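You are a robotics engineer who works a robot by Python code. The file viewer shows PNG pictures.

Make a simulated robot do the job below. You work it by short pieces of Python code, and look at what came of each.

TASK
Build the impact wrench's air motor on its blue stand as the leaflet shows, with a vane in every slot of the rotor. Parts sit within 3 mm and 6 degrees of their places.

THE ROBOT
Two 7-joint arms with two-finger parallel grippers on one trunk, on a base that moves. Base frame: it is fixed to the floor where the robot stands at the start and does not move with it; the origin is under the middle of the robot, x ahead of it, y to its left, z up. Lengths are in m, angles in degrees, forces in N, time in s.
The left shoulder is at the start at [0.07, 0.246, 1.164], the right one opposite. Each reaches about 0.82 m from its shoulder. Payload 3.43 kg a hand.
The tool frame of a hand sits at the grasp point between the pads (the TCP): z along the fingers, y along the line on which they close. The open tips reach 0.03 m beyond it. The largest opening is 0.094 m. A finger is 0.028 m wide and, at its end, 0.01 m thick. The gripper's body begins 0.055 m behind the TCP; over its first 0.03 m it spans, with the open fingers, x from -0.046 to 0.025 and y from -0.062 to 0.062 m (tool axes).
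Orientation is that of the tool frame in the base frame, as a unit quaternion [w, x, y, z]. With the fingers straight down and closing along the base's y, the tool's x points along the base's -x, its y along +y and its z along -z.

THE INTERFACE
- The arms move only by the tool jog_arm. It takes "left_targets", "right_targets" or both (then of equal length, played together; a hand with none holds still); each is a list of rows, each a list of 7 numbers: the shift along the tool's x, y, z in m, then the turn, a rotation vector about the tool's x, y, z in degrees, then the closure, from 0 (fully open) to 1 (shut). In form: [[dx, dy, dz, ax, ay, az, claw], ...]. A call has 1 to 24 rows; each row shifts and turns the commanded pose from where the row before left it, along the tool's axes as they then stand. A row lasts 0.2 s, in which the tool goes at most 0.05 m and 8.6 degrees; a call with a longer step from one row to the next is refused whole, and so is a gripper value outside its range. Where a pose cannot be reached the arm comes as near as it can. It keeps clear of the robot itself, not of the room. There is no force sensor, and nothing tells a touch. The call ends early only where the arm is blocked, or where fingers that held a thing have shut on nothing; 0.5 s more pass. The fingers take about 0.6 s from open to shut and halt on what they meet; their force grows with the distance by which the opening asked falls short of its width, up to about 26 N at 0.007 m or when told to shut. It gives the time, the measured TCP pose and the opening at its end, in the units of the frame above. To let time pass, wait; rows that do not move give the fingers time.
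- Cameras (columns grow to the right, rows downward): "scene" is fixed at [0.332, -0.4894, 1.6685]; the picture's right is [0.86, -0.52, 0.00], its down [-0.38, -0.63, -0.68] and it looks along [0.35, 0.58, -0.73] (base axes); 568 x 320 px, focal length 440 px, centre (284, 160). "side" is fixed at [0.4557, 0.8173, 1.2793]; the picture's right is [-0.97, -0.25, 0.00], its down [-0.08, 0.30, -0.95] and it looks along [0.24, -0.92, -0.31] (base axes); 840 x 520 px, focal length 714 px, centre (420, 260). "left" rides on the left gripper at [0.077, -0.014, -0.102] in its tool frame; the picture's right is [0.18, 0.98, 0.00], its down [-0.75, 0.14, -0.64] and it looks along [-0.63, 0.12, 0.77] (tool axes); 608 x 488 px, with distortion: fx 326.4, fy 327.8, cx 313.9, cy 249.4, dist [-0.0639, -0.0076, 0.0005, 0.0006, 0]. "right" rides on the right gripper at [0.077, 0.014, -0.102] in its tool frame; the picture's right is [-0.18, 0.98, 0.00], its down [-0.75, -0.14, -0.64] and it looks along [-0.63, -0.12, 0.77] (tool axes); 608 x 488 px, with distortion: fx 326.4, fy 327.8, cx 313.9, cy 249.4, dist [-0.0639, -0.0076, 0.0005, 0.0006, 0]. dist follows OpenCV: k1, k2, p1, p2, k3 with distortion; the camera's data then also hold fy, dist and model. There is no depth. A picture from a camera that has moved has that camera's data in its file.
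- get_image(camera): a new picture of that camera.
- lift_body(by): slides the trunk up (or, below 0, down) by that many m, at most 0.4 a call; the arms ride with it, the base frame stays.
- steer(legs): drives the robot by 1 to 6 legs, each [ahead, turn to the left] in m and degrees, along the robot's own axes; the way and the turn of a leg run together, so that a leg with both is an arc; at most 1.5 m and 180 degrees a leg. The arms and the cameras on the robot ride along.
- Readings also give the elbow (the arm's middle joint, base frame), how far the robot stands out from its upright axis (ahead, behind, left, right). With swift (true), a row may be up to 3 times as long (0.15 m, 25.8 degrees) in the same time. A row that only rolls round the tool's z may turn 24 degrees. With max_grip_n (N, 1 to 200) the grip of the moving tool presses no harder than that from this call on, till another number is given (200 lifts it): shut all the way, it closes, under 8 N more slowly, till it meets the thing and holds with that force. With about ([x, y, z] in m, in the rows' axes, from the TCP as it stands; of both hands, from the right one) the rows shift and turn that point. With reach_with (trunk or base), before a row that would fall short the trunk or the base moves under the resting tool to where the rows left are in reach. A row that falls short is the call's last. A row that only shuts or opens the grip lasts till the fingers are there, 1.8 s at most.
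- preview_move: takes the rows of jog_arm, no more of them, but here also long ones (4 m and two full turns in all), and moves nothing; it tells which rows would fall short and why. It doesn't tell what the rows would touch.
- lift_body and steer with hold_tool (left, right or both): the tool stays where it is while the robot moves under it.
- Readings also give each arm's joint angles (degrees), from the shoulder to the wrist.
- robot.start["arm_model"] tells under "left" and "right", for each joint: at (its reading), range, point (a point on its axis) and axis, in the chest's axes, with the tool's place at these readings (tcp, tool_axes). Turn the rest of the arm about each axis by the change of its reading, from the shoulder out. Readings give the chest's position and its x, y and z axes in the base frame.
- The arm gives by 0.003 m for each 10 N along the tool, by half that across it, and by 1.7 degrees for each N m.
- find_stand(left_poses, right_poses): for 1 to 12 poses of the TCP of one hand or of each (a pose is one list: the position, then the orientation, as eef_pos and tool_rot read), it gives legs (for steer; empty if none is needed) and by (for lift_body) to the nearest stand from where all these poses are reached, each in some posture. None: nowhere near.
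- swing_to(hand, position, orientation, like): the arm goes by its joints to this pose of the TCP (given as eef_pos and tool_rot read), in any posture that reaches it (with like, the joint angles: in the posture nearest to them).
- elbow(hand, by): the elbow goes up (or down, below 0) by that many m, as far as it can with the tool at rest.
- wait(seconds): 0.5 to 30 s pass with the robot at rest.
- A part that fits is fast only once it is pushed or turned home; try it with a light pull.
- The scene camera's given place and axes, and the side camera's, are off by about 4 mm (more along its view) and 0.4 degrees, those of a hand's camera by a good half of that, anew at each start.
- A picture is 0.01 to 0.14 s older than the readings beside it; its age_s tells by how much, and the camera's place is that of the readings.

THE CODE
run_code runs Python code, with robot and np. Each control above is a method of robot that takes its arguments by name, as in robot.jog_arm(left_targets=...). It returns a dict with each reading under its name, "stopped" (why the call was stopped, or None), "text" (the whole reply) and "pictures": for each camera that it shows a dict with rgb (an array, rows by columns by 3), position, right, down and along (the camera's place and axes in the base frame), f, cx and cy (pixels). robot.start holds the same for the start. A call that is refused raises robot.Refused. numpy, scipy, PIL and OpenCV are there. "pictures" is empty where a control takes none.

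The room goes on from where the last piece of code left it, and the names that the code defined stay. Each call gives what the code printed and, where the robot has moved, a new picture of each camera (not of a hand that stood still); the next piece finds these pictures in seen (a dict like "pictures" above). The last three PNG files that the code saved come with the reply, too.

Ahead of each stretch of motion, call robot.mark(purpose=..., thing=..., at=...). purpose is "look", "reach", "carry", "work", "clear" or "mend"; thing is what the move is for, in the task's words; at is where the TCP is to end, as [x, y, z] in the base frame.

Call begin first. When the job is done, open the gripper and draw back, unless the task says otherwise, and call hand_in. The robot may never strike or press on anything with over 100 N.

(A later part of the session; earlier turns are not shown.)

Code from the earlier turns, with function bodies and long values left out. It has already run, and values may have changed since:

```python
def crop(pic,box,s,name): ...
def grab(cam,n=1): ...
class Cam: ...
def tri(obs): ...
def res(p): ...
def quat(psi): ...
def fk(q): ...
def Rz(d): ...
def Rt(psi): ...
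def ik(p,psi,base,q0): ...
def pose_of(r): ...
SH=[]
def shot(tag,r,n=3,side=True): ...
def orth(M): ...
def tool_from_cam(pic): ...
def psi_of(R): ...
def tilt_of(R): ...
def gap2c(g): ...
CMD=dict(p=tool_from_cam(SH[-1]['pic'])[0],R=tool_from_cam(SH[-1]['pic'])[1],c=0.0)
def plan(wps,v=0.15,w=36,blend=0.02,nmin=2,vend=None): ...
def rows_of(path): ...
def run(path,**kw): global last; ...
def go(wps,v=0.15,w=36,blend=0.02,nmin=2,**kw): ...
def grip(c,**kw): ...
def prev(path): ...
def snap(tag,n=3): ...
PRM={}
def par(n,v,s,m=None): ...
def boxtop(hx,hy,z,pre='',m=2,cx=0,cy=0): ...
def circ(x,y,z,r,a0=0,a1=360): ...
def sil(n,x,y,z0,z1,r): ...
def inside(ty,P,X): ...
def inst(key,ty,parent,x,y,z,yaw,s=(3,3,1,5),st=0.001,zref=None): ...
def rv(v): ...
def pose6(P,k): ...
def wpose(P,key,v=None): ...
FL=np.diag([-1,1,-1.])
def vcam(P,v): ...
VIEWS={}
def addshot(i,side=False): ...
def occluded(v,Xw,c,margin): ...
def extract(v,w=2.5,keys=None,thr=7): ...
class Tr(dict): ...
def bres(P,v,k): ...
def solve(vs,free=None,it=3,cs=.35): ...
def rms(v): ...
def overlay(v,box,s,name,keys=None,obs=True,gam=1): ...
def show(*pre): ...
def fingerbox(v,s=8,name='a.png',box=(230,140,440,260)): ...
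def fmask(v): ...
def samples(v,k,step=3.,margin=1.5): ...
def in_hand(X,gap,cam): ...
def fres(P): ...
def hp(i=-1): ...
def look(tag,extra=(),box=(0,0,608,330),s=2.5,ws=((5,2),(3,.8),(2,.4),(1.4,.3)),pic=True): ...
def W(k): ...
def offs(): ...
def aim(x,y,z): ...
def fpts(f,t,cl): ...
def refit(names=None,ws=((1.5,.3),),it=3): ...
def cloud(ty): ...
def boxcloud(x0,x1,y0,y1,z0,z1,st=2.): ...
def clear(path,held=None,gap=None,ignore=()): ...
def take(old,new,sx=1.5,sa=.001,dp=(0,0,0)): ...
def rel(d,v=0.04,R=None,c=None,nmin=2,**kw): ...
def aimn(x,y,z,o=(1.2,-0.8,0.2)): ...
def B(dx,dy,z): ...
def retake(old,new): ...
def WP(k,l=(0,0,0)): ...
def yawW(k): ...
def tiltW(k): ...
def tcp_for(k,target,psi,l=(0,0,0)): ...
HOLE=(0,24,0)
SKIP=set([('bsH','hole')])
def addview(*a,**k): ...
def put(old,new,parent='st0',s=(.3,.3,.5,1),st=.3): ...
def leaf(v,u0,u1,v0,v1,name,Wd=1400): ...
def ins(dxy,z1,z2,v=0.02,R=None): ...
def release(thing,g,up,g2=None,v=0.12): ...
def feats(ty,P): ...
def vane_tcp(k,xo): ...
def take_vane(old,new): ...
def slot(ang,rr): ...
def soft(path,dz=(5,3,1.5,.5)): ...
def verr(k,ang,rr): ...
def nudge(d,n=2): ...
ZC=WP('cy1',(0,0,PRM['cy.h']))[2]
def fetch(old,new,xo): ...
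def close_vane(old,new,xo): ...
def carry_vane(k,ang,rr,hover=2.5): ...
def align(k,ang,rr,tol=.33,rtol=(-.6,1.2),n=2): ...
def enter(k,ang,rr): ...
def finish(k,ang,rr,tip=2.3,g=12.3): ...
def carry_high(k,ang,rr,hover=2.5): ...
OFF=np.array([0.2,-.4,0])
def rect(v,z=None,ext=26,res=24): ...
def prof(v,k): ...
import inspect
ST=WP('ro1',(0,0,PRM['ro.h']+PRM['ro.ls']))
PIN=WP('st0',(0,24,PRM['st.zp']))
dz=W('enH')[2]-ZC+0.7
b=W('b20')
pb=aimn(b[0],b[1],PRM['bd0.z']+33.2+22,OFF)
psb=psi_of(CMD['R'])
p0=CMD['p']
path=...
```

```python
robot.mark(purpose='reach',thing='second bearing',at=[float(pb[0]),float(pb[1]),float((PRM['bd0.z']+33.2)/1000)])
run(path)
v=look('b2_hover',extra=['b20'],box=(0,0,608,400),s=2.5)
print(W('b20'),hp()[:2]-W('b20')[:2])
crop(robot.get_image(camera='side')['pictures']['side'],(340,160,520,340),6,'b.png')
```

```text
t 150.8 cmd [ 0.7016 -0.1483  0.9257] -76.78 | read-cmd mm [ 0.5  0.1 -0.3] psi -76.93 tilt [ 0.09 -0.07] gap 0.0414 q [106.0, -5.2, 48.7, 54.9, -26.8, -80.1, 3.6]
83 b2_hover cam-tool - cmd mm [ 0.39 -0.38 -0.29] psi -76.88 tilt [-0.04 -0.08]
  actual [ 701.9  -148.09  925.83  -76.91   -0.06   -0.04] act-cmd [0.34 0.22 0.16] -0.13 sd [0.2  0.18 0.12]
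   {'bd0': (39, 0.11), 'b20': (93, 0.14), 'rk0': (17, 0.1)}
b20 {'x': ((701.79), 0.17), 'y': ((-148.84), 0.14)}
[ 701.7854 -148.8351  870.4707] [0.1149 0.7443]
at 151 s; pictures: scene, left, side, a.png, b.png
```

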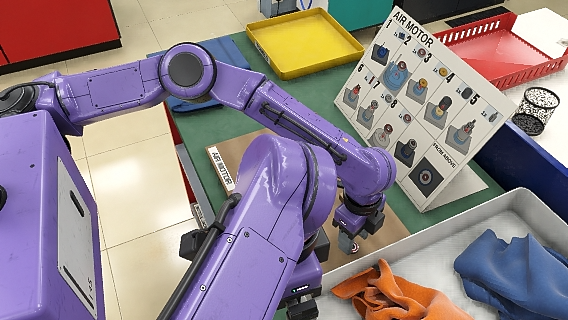

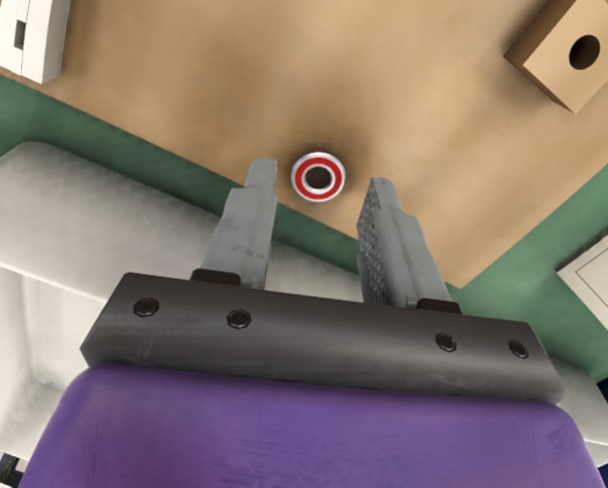

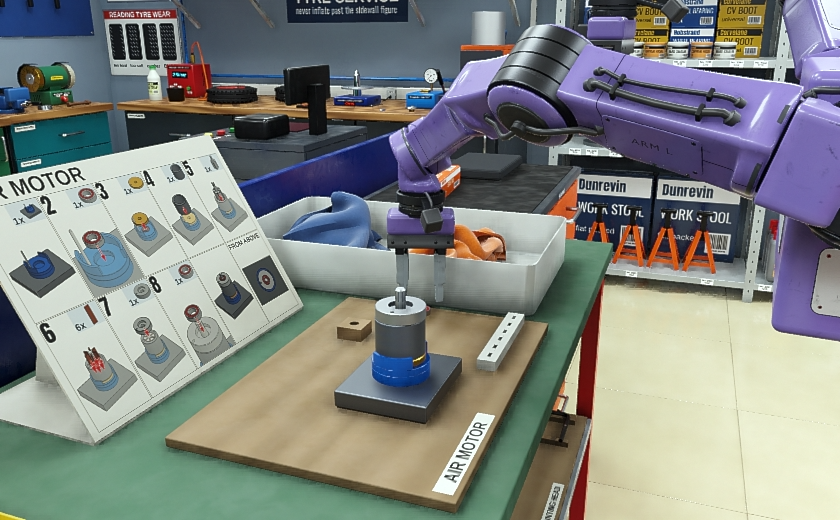

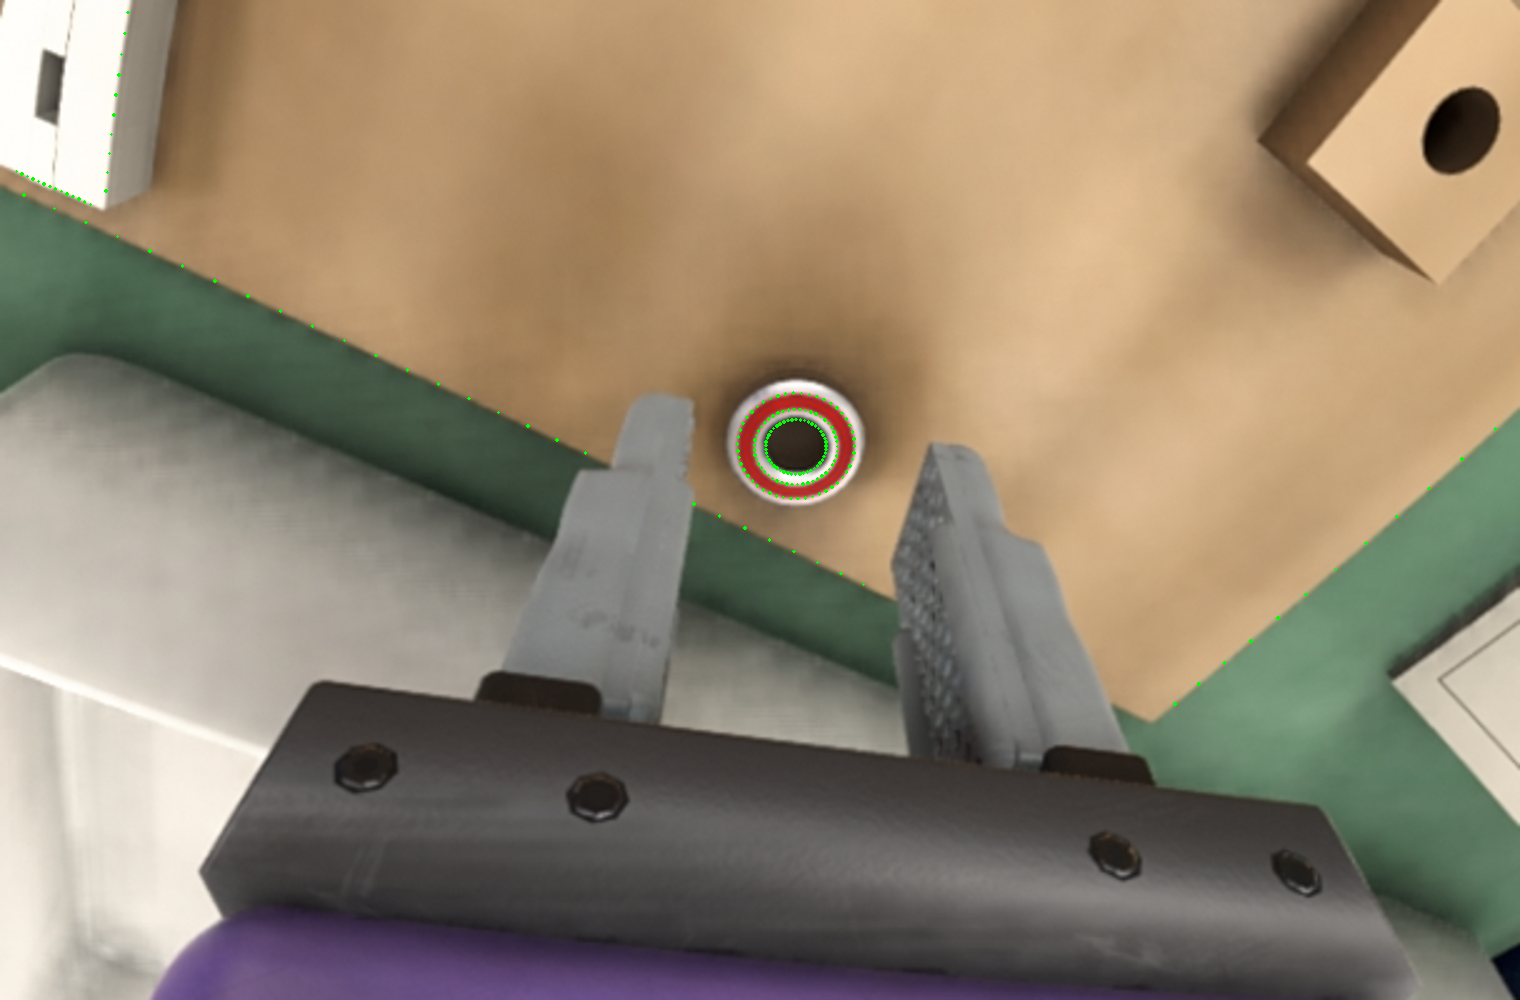

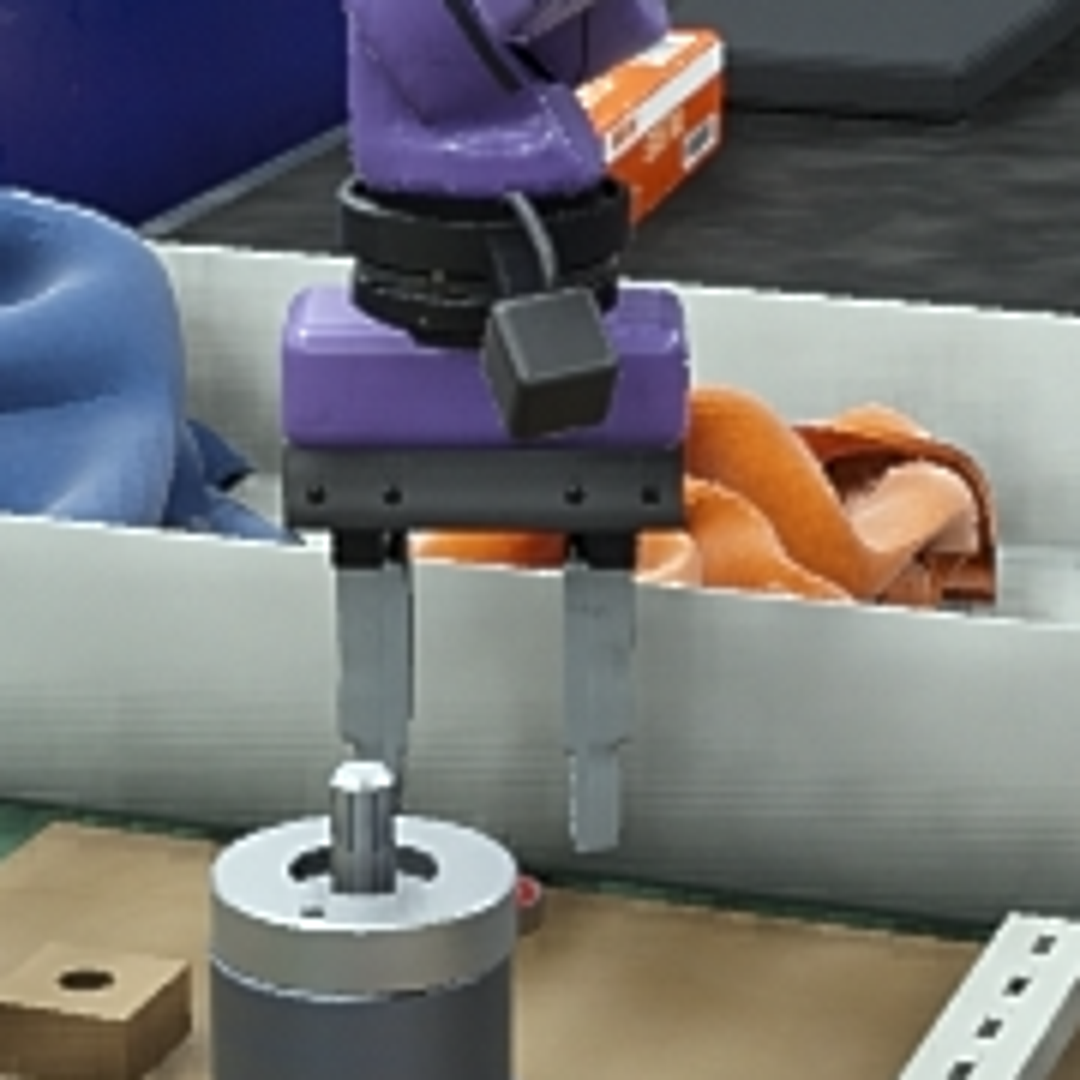

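```python
import cv2
def ray_(pic,u,v_):
    if 'dist' in pic and pic.get('dist') is not None:
        K=np.array([[pic['f'],0,pic['cx']],[0,pic.get('fy',pic['f']),pic['cy']],[0,0,1]]); x,y=cv2.undistortPoints(np.array([[[u,v_]]],float),K,np.array(pic['dist'],float))[0,0]
    else: x,y=(u-pic['cx'])/pic['f'],(v_-pic['cy'])/pic['f']
    return np.array(pic['position']),x*np.array(pic['right'])+y*np.array(pic['down'])+np.array(pic['along'])
o,a=ray_(seen['side'],340,245.8); _,b_=ray_(seen['side'],520,264.7); n=np.cross(a,b_)
for u in[(0,263),(106,301)]:
    o2,d=ray_(seen['left'],*u); print(o2+d*((o-o2)@n)/(d@n))
```

```text
[ 0.6022 -0.1804  0.954 ]
[ 0.6377 -0.1845  0.9537]
at 151 s; pictures: none, as the robot has not moved
```

```python
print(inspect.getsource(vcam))
i=len(SH)-1; cs_=vcam(PRM,VIEWS['S%d'%i]); cl_=vcam(PRM,VIEWS['L%d'%i]); print(type(cs_)); 
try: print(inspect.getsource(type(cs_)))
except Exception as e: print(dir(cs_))
```

```text
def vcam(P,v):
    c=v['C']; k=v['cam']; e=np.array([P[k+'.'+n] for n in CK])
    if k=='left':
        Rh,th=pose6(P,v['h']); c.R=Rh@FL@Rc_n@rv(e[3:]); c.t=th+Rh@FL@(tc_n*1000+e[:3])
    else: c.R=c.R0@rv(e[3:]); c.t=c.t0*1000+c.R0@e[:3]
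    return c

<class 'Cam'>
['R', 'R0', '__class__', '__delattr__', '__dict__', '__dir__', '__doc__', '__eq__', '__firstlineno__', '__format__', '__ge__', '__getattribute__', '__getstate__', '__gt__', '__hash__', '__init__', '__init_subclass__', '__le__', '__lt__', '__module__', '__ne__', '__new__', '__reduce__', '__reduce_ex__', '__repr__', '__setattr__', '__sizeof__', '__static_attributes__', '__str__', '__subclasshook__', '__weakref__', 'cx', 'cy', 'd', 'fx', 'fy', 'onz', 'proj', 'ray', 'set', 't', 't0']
at 151 s; pictures: none, as the robot has not moved
```

```python
g=VIEWS['S%d'%i]['rgb'].astype(float)
crop(dict(rgb=VIEWS['L%d'%i]['rgb']),(0,230,140,330),10,'a.png')
crop(dict(rgb=VIEWS['S%d'%i]['rgb']),(320,225,540,285),7,'b.png')
a=np.ravel(cs_.ray(np.array([[340,245.8]]))); b_=np.ravel(cs_.ray(np.array([[520,264.0]]))); n=np.cross(a,b_)
for u in[(0,263),(106,301)]:
    d=np.ravel(cl_.ray(np.array([u],float))); print(cl_.t+d*((cs_.t-cl_.t)@n)/(d@n))
Rh,th=pose6(PRM,'h%d'%i)
for q in[(25,-62,-55),(25,62,-55),(-25,-62,-55),(-46,-62,-55),(-46,62,-55)]:
    w=Rh@FL@np.array(q,float)+th; print(q,w,cs_.proj(w[None]),cl_.proj(w[None]))
```

```text
[ 591.0781 -193.2284  946.0742]
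[ 631.1533 -197.6613  945.8621]
(25, -62, -55) [ 635.8085 -137.7249  980.7692] [[464.3979 248.2513]] [[ 51.6641 259.6217]]
(25, 62, -55) [ 756.5868 -109.6428  980.8303] [[376.716  248.1542]] [[581.9905 327.0098]]
(-25, -62, -55) [ 647.1319 -186.4258  980.8277] [[463.0939 238.3983]] [[107.2893 380.1921]]
(-46, -62, -55) [ 651.8877 -206.8801  980.8523] [[462.5807 234.5197]] [[122.0203 409.6076]]
(-46, 62, -55) [ 772.666  -178.7981  980.9134] [[380.3937 234.4621]] [[454.8148 437.3224]]
at 151 s; pictures: a.png, b.png
```

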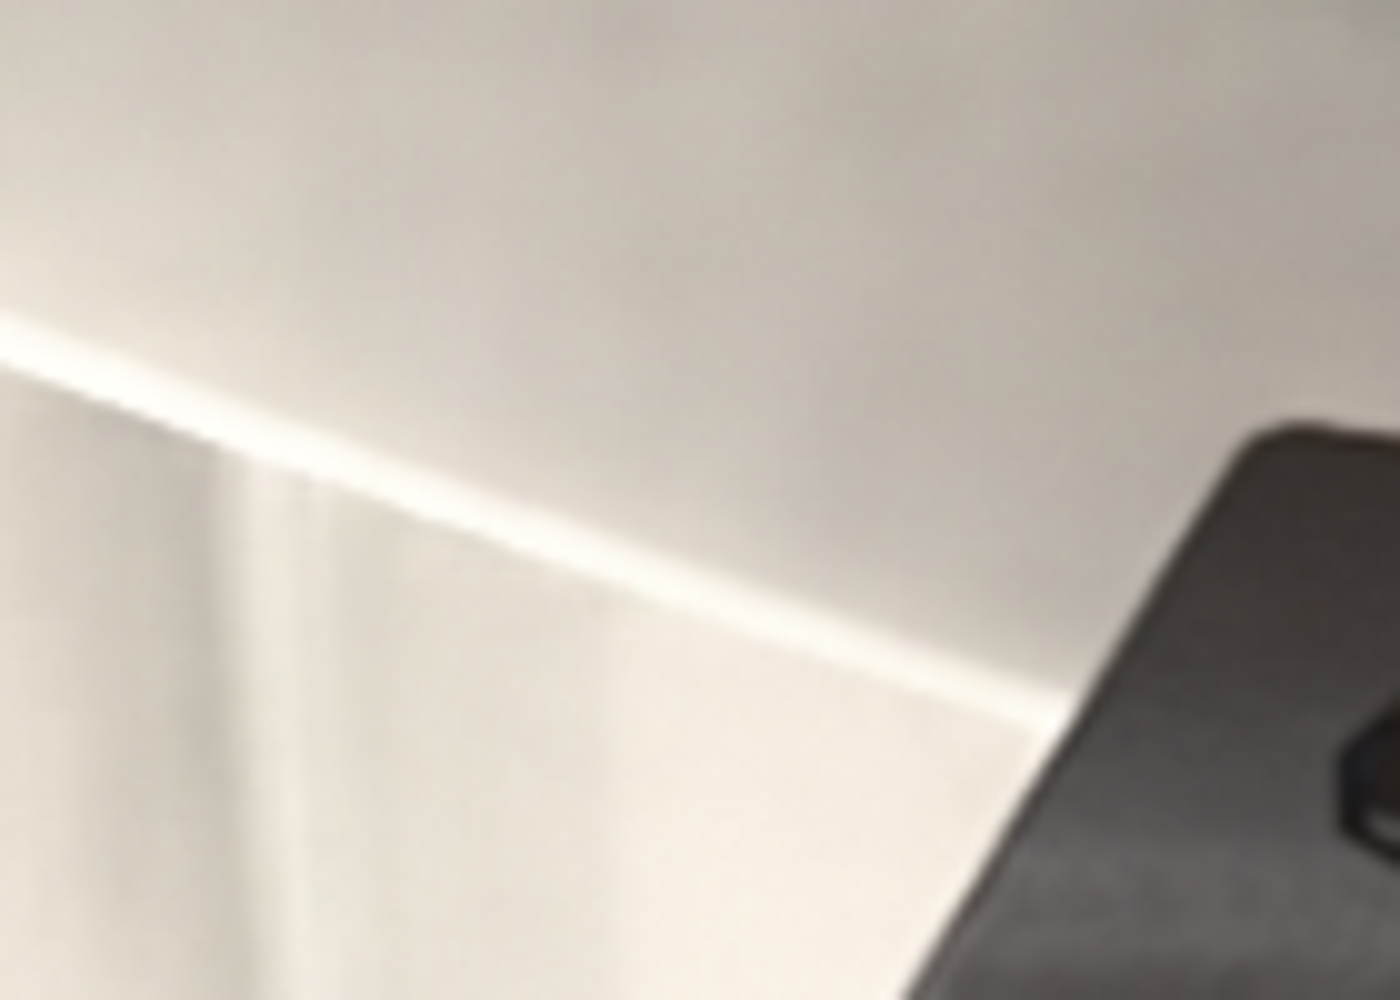

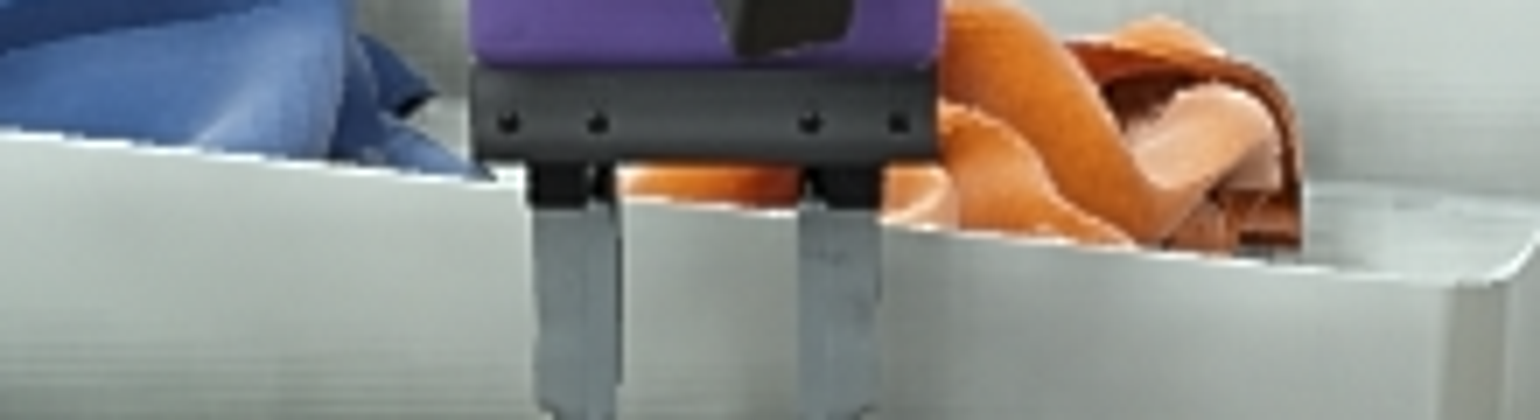

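```python
err=hp()[:2]-W('b20')[:2]; cor=-err+0.5*(offs()[:2]-OFF[:2])
p=np.r_[CMD['p'][:2]+cor/1000,(PRM['bd0.z']+33.1)/1000]
go([(p,None,gap2c(.036))],v=0.06)
grip(1.0,max_grip_n=18)
take('b20','b2H')
v=look('b2_grip',extra=['b2H'],box=(200,110,440,300),s=5)
retake('b20','b2H')
overlay(v,(200,110,440,300),5,'a.png',obs=False)
ST=WP('ro1',(0,0,PRM['ro.h']+PRM['ro.ls'])); PK=WP('en1',(0,0,PRM['en.h'])); print(ST,PK)
t=tcp_for('b2H',ST+[0,0,4],psb); OFF2=np.array([0.45,-0.3,-0.2]); pe=aimn(*t,OFF2)
p0=CMD['p']
path=soft(plan([(p0+[0,0,.025],None,None),(np.r_[p0[:2]*0.35+pe[:2]*0.65,pe[2]+.014],None,None),(pe+[0,0,.010],None,None)],v=0.16,blend=0.02),dz=(5.5,3.2,1.3))
clear(path,held='b2H',gap=27); prev(path)
```

```text
t 152.1 cmd [ 0.7015 -0.1487  0.9036] -76.78 | read-cmd mm [-0.5 -0.3  0.7] psi -76.93 tilt [0. 0.] gap 0.0353 q [103.4, -6.3, 47.5, 53.2, -27.7, -78.2, 2.5]
t 152.9 cmd [ 0.7015 -0.1487  0.9036] -76.78 | read-cmd mm [-0.2 -0.6  0.5] psi -76.93 tilt [0. 0.] gap 0.027 q [103.3, -6.4, 47.5, 53.0, -27.7, -78.3, 2.5]
in hand [  0.2459  -0.1549 -33.2586] 76.91079732271668
84 b2_grip cam-tool - cmd mm [ 0.35 -1.   -0.35] psi -76.75 tilt [-0.06 -0.04]
  actual [ 702.05 -149.36  903.28  -76.85   -0.01   -0.  ] act-cmd [ 0.54 -0.61 -0.29] -0.06 sd [0.2  0.18 0.11]
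   {'bd0': (29, 0.06), 'b2H': (92, 0.15), 'rk0': (10, 0.07)}
b2H {'x': ((-0.25), 0.17), 'y': ((0.1), 0.07), 'z': ((-33.03), 0.26), 'rx': ((-0.01), 0.28), 'ry': ((-0.14), 0.27)}
expected [ -0.5775  -0.1386 -32.8103]
b2H {'x': ((-0.44), 0.13), 'y': ((0.08), 0.06), 'z': ((-32.73), 0.19), 'rx': ((-0.0), 0.19), 'ry': ((-0.07), 0.26)}
[665.8622  88.3358 996.8394] [665.6289  88.4476 978.9175]
clearance 15 - - - - - - - - - 19.4h-ro1 15.1h-ro1 14.8h-ro1 9.3h-ro1 6.1h-ro1 4.8h-ro1
15 every row is in reach
at 153 s; pictures: scene, left, side, a.png
```

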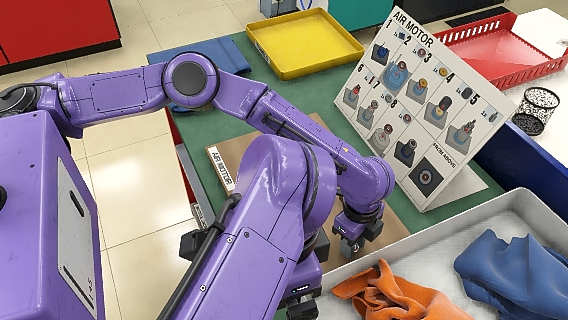

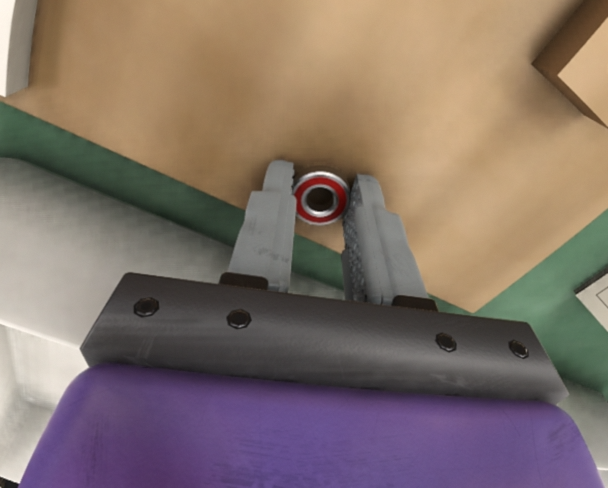

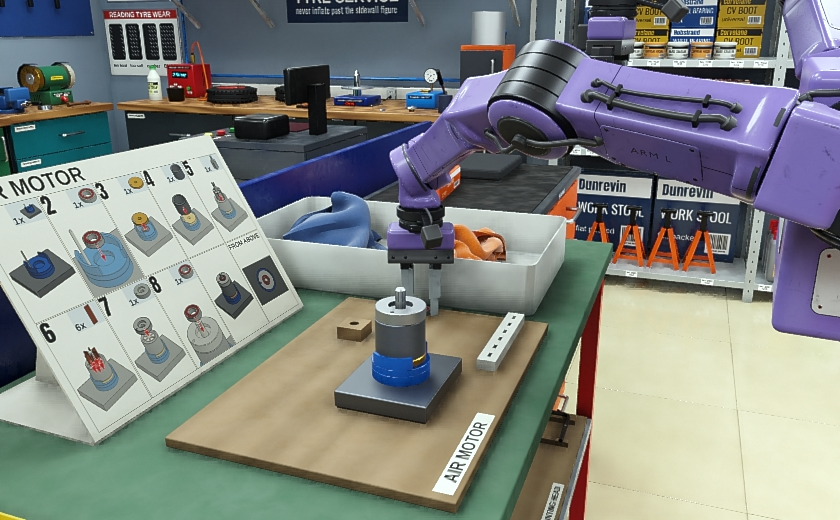

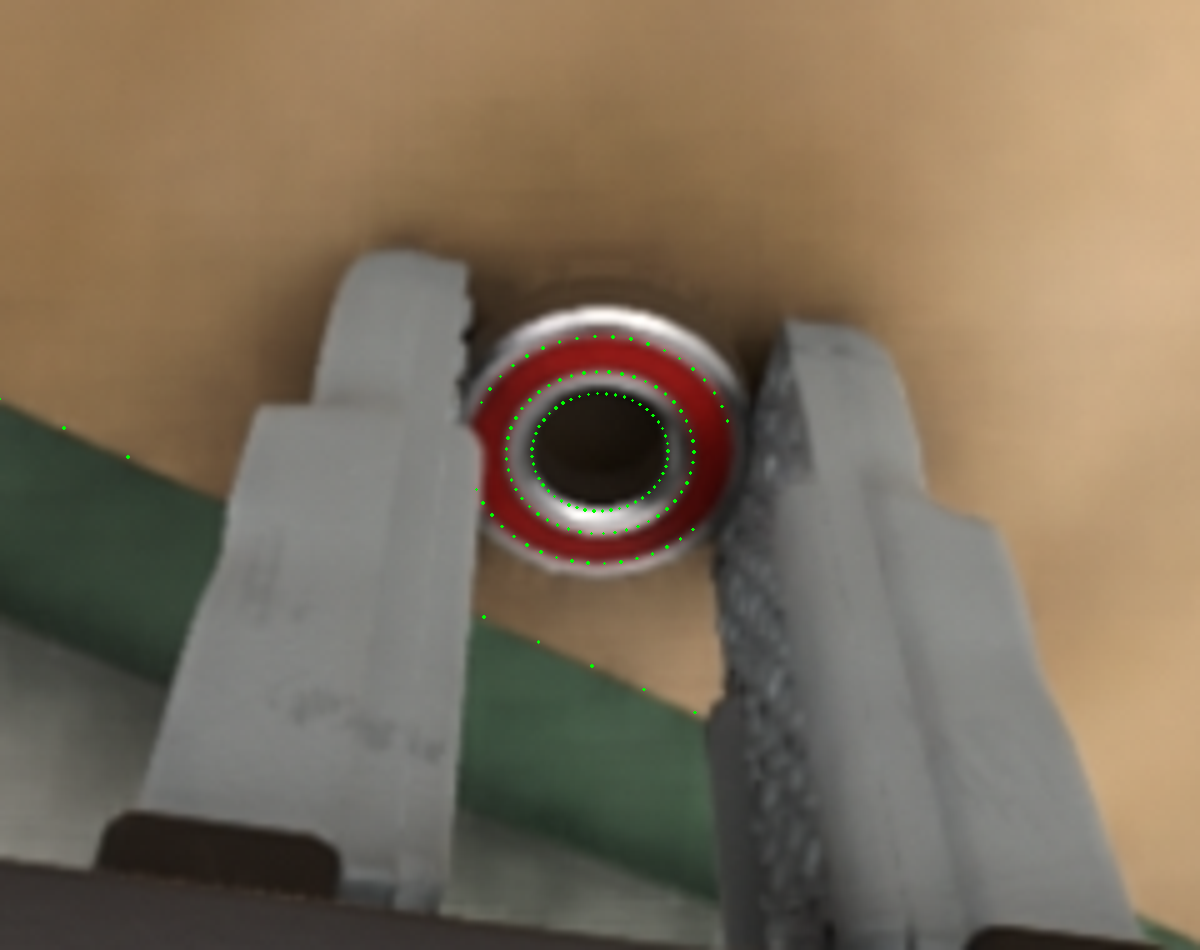

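```python
robot.mark(purpose='carry',thing='second bearing',at=[float(pe[0]),float(pe[1]),float((PK[2]+31.4)/1000)])
run(path)
v=look('b2_over',box=(180,50,460,280),s=5)
print('d shaft',W('b2H')-ST,'d pocket',W('b2H')-PK,'tilt',tiltW('b2H'))
crop(robot.get_image(camera='side')['pictures']['side'],(350,230,450,360),8,'b.png')
```

```text
t 156.3 cmd [0.6654 0.0882 1.0338] -76.78 | read-cmd mm [ 0.6  0.1 -0.1] psi -76.93 tilt [0. 0.] gap 0.027 q [137.1, 37.0, 40.1, 101.9, -32.4, -82.2, 0.6]
85 b2_over cam-tool - cmd mm [ 0.58 -0.44  0.74] psi -76.86 tilt [-0.01 -0.01]
  actual [ 666.26   88.33 1033.97  -76.89   -0.02    0.  ] act-cmd [0.82 0.14 0.19] -0.1 sd [0.07 0.08 0.12]
   {'bd0': (27, 0.05), 'st0': (164, 0.07), 'b2H': (83, 0.1), 'en1': (52, 0.24), 'cy1': (10, 0.09), 'ro1': (2, 0.71), 'rk0': (68, 0.14)}
d shaft [0.3701 0.4264 4.3935] d pocket [ 0.6034  0.3146 22.3154] tilt [-0.01  0.09]
at 156 s; pictures: scene, left, side, a.png, b.png
```

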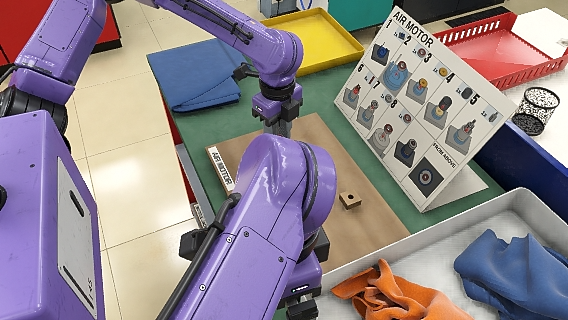

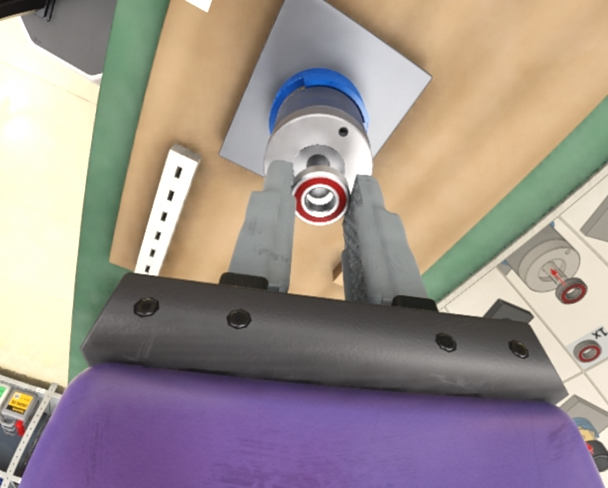

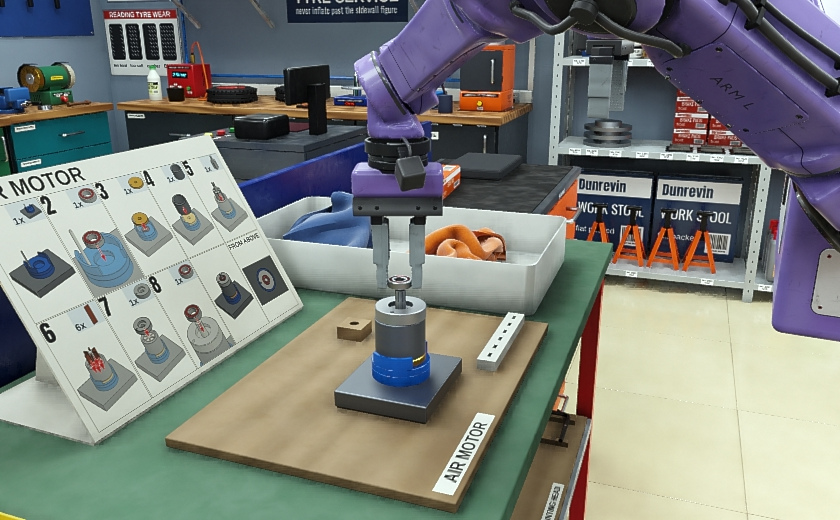

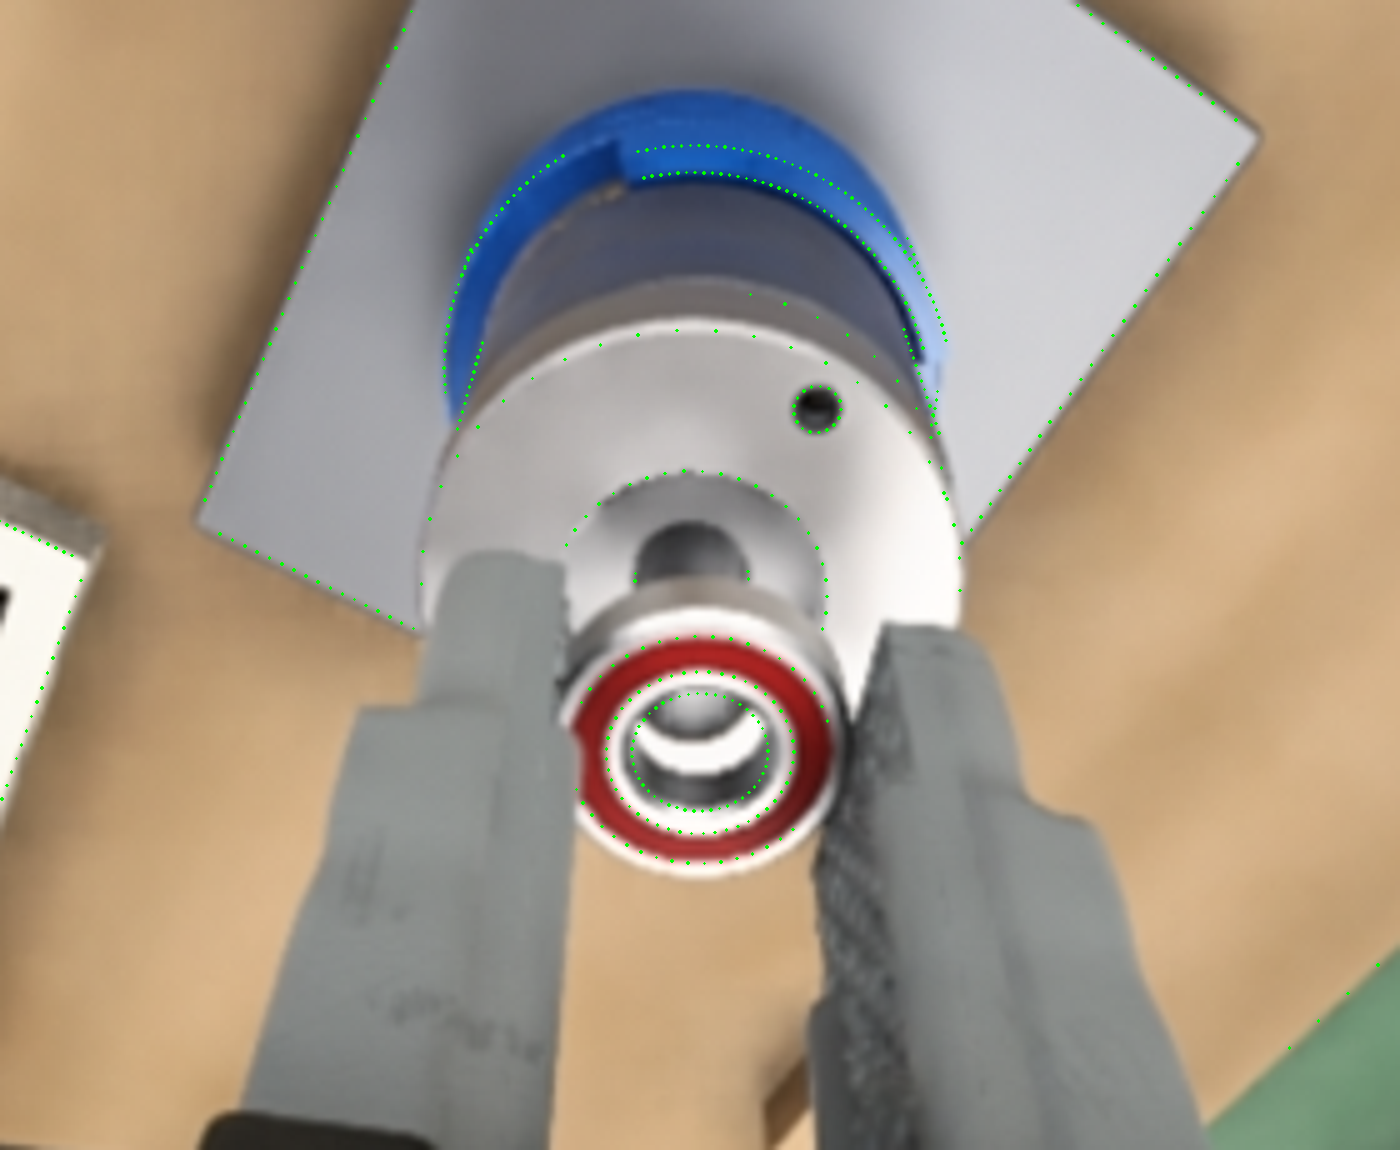

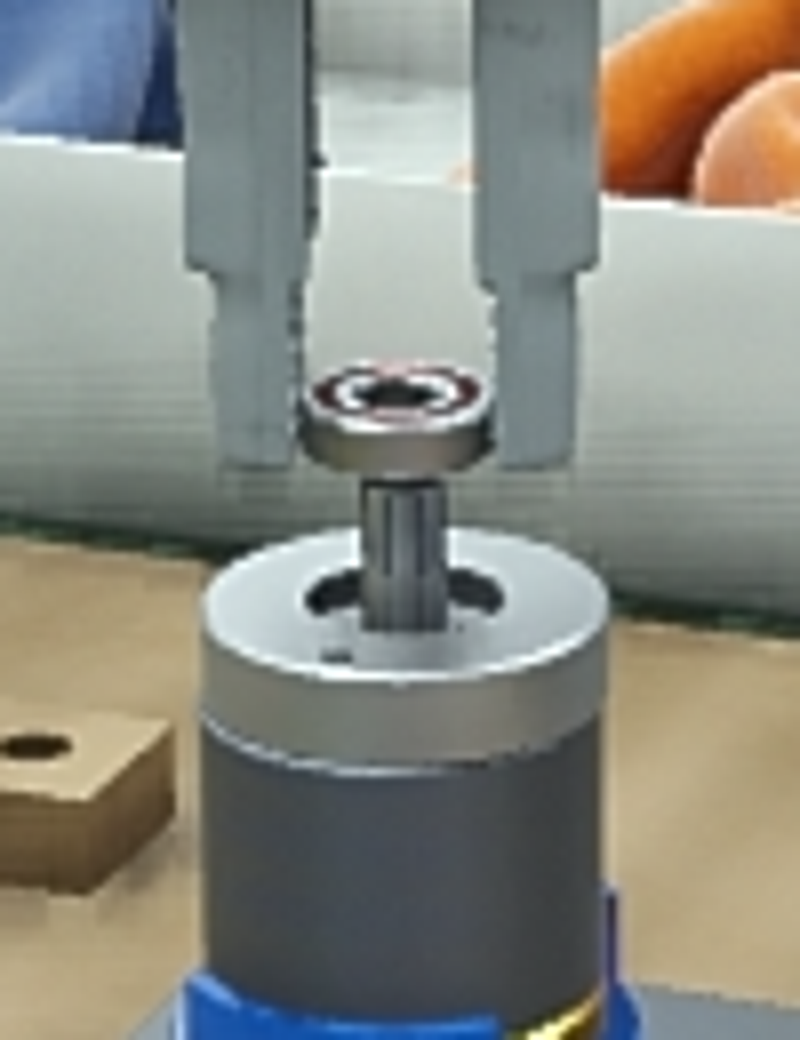

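```python
ins((-0.35,-0.45),2,9.5,v=0.02)
v=look('b2_on',box=(180,50,460,280),s=5)
print('d shaft',W('b2H')-ST,'d pocket',W('b2H')-PK,'tilt',tiltW('b2H'))
crop(robot.get_image(camera='side')['pictures']['side'],(350,230,450,360),8,'b.png')
```

```text
t 157.6 cmd [0.6651 0.0877 1.0243] -76.78 | read-cmd mm [ 0.8 -1.7 -1.1] psi -76.93 tilt [0. 0.] gap 0.027 q [135.4, 37.6, 40.8, 102.4, -34.4, -81.4, 1.3]
86 b2_on cam-tool - cmd mm [-0.01  0.23 -0.56] psi -76.85 tilt [-0.04  0.05]
  actual [ 665.55   87.42 1024.13  -76.9     0.03    0.02] act-cmd [ 0.46 -0.32 -0.14] -0.12 sd [0.07 0.07 0.11]
   {'bd0': (27, 0.06), 'st0': (166, 0.05), 'b2H': (84, 0.11), 'en1': (54, 0.27), 'cy1': (12, 0.27), 'rk0': (65, 0.14)}
d shaft [-0.3511 -0.4498 -5.4428] d pocket [-0.1178 -0.5616 12.4791] tilt [0.01 0.04]
at 158 s; pictures: scene, left, side, a.png, b.png
```

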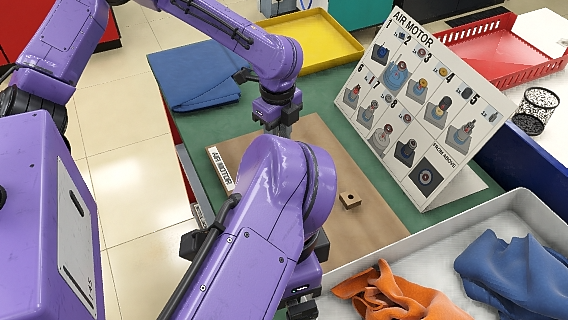

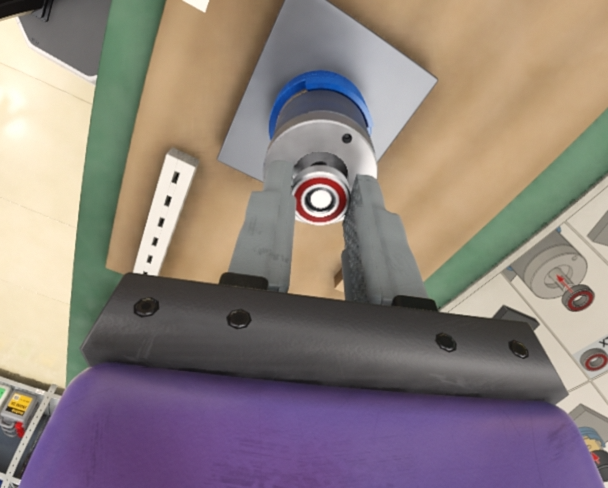

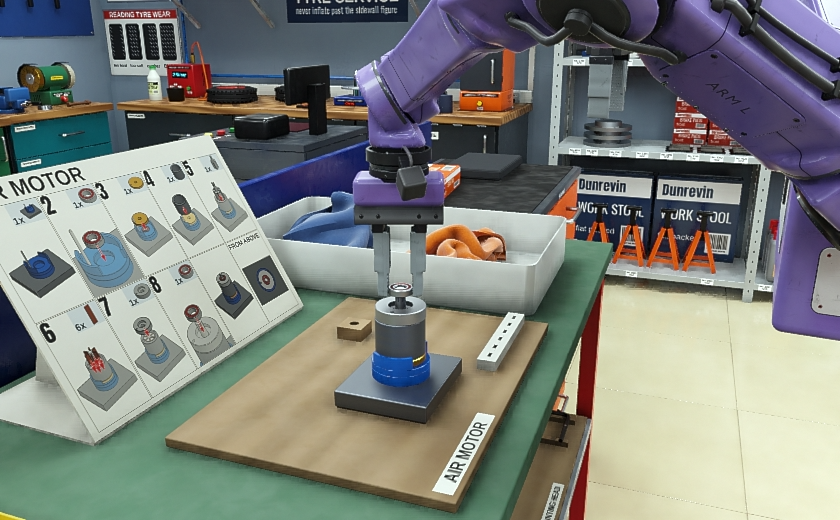

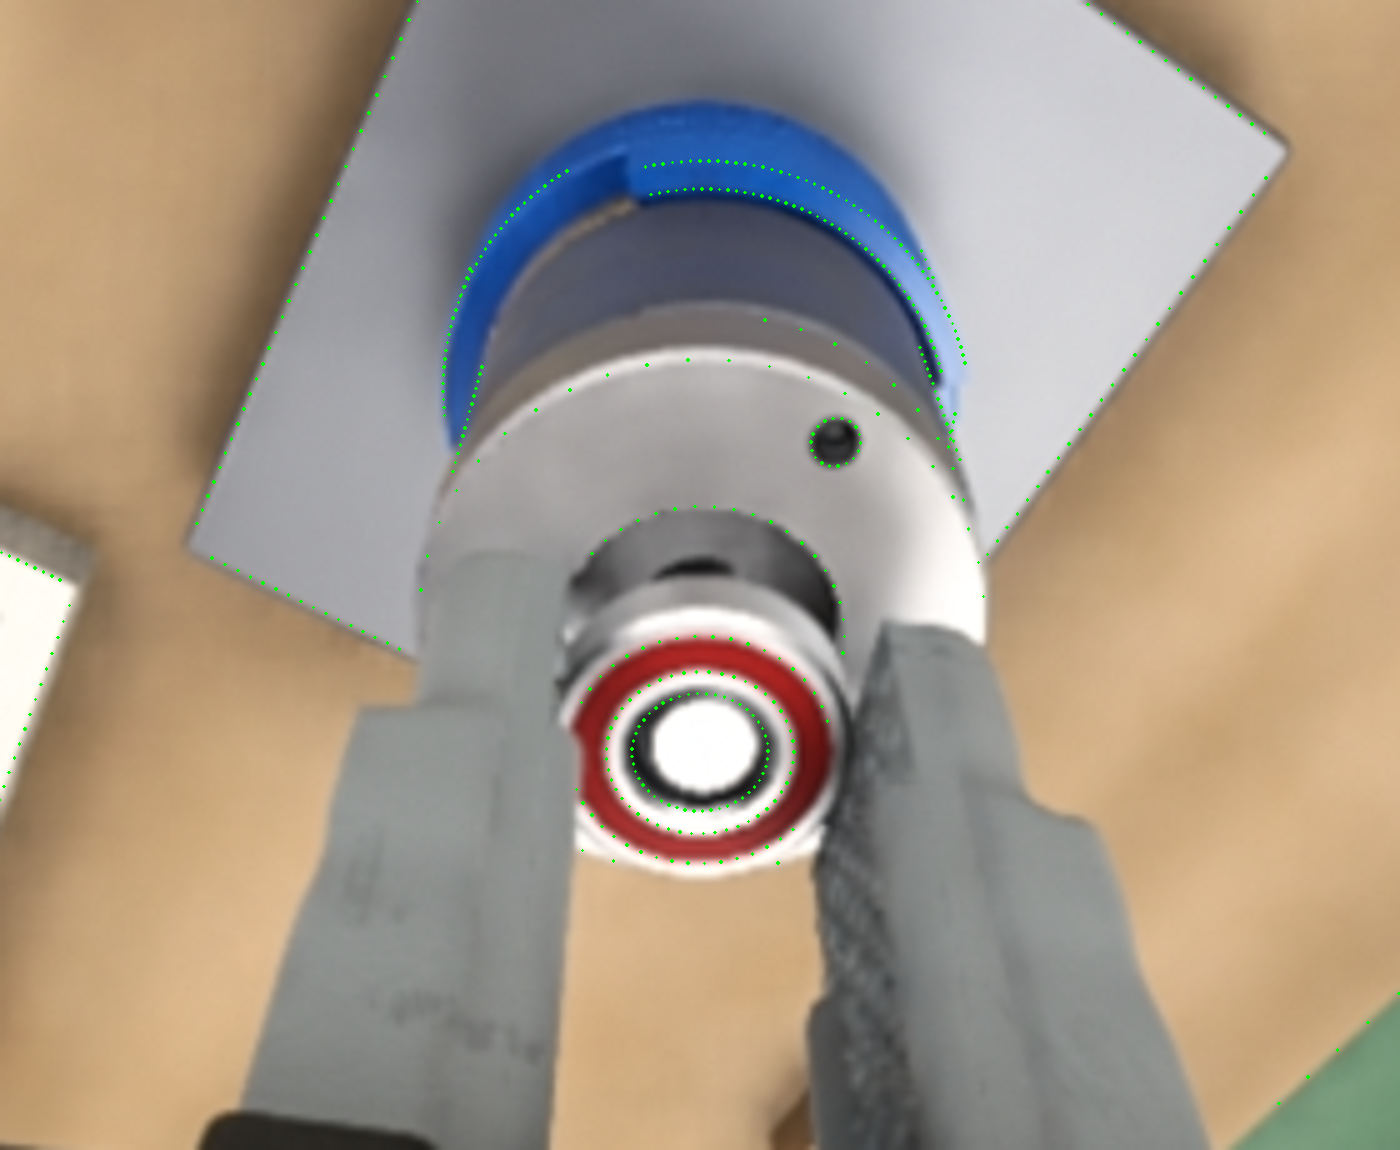

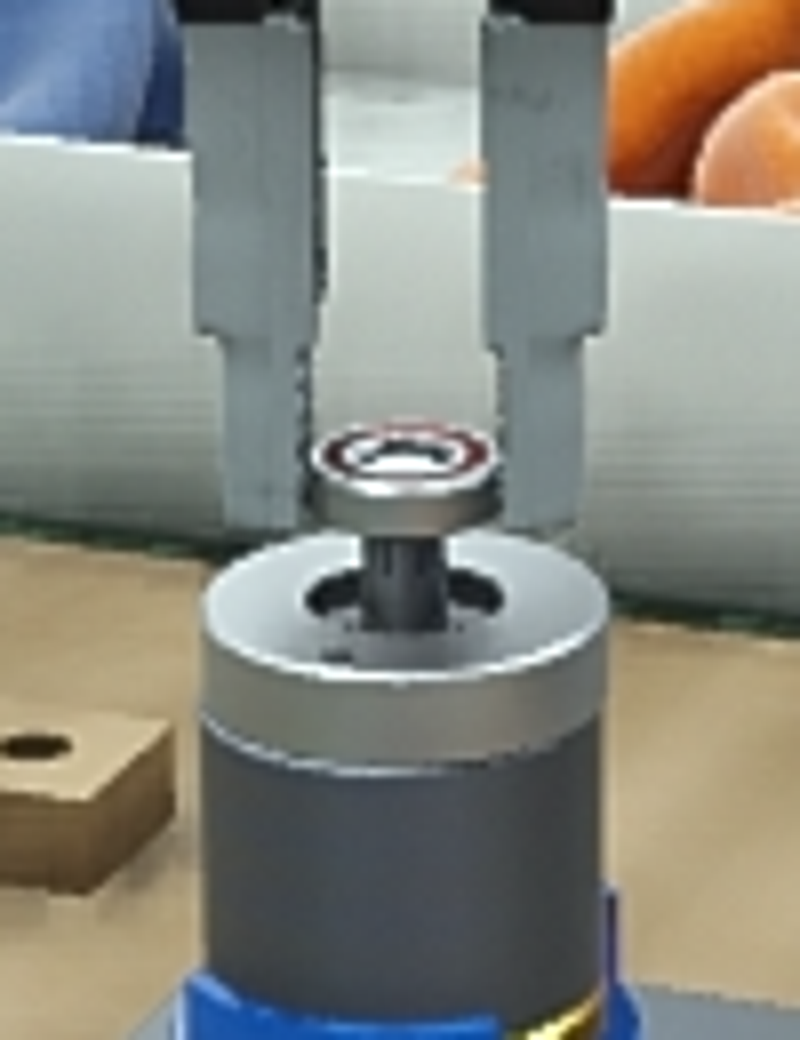

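```python
ins((0.05,0.3),4,13.9,v=0.022)
v=look('b2_in',box=(180,50,460,280),s=5)
print('d shaft',W('b2H')-ST,'d pocket',W('b2H')-PK,'tilt',tiltW('b2H'))
crop(robot.get_image(camera='side')['pictures']['side'],(360,260,440,350),12,'b.png')
```

```text
t 158.9 cmd [0.6651 0.088  1.0104] -76.78 | read-cmd mm [ 1.   0.4 -0.3] psi -76.93 tilt [0. 0.] gap 0.027 q [134.2, 37.6, 40.2, 102.9, -36.3, -79.3, 1.0]
87 b2_in cam-tool - cmd mm [ 0.87 -0.38  0.76] psi -76.83 tilt [ 0.02 -0.01]
  actual [ 665.46   88.05 1010.45  -76.89   -0.03   -0.02] act-cmd [0.33 0.01 0.07] -0.1 sd [0.06 0.06 0.1 ]
   {'bd0': (27, 0.08), 'st0': (172, 0.07), 'b2H': (51, 0.06), 'en1': (50, 0.22), 'cy1': (15, 0.17), 'ro1': (3, 0.33), 'rk0': (58, 0.2)}
d shaft [ -0.4117   0.1404 -19.1258] d pocket [-0.1783  0.0286 -1.2039] tilt [-0.03  0.1 ]
at 159 s; pictures: scene, left, side, a.png, b.png
```

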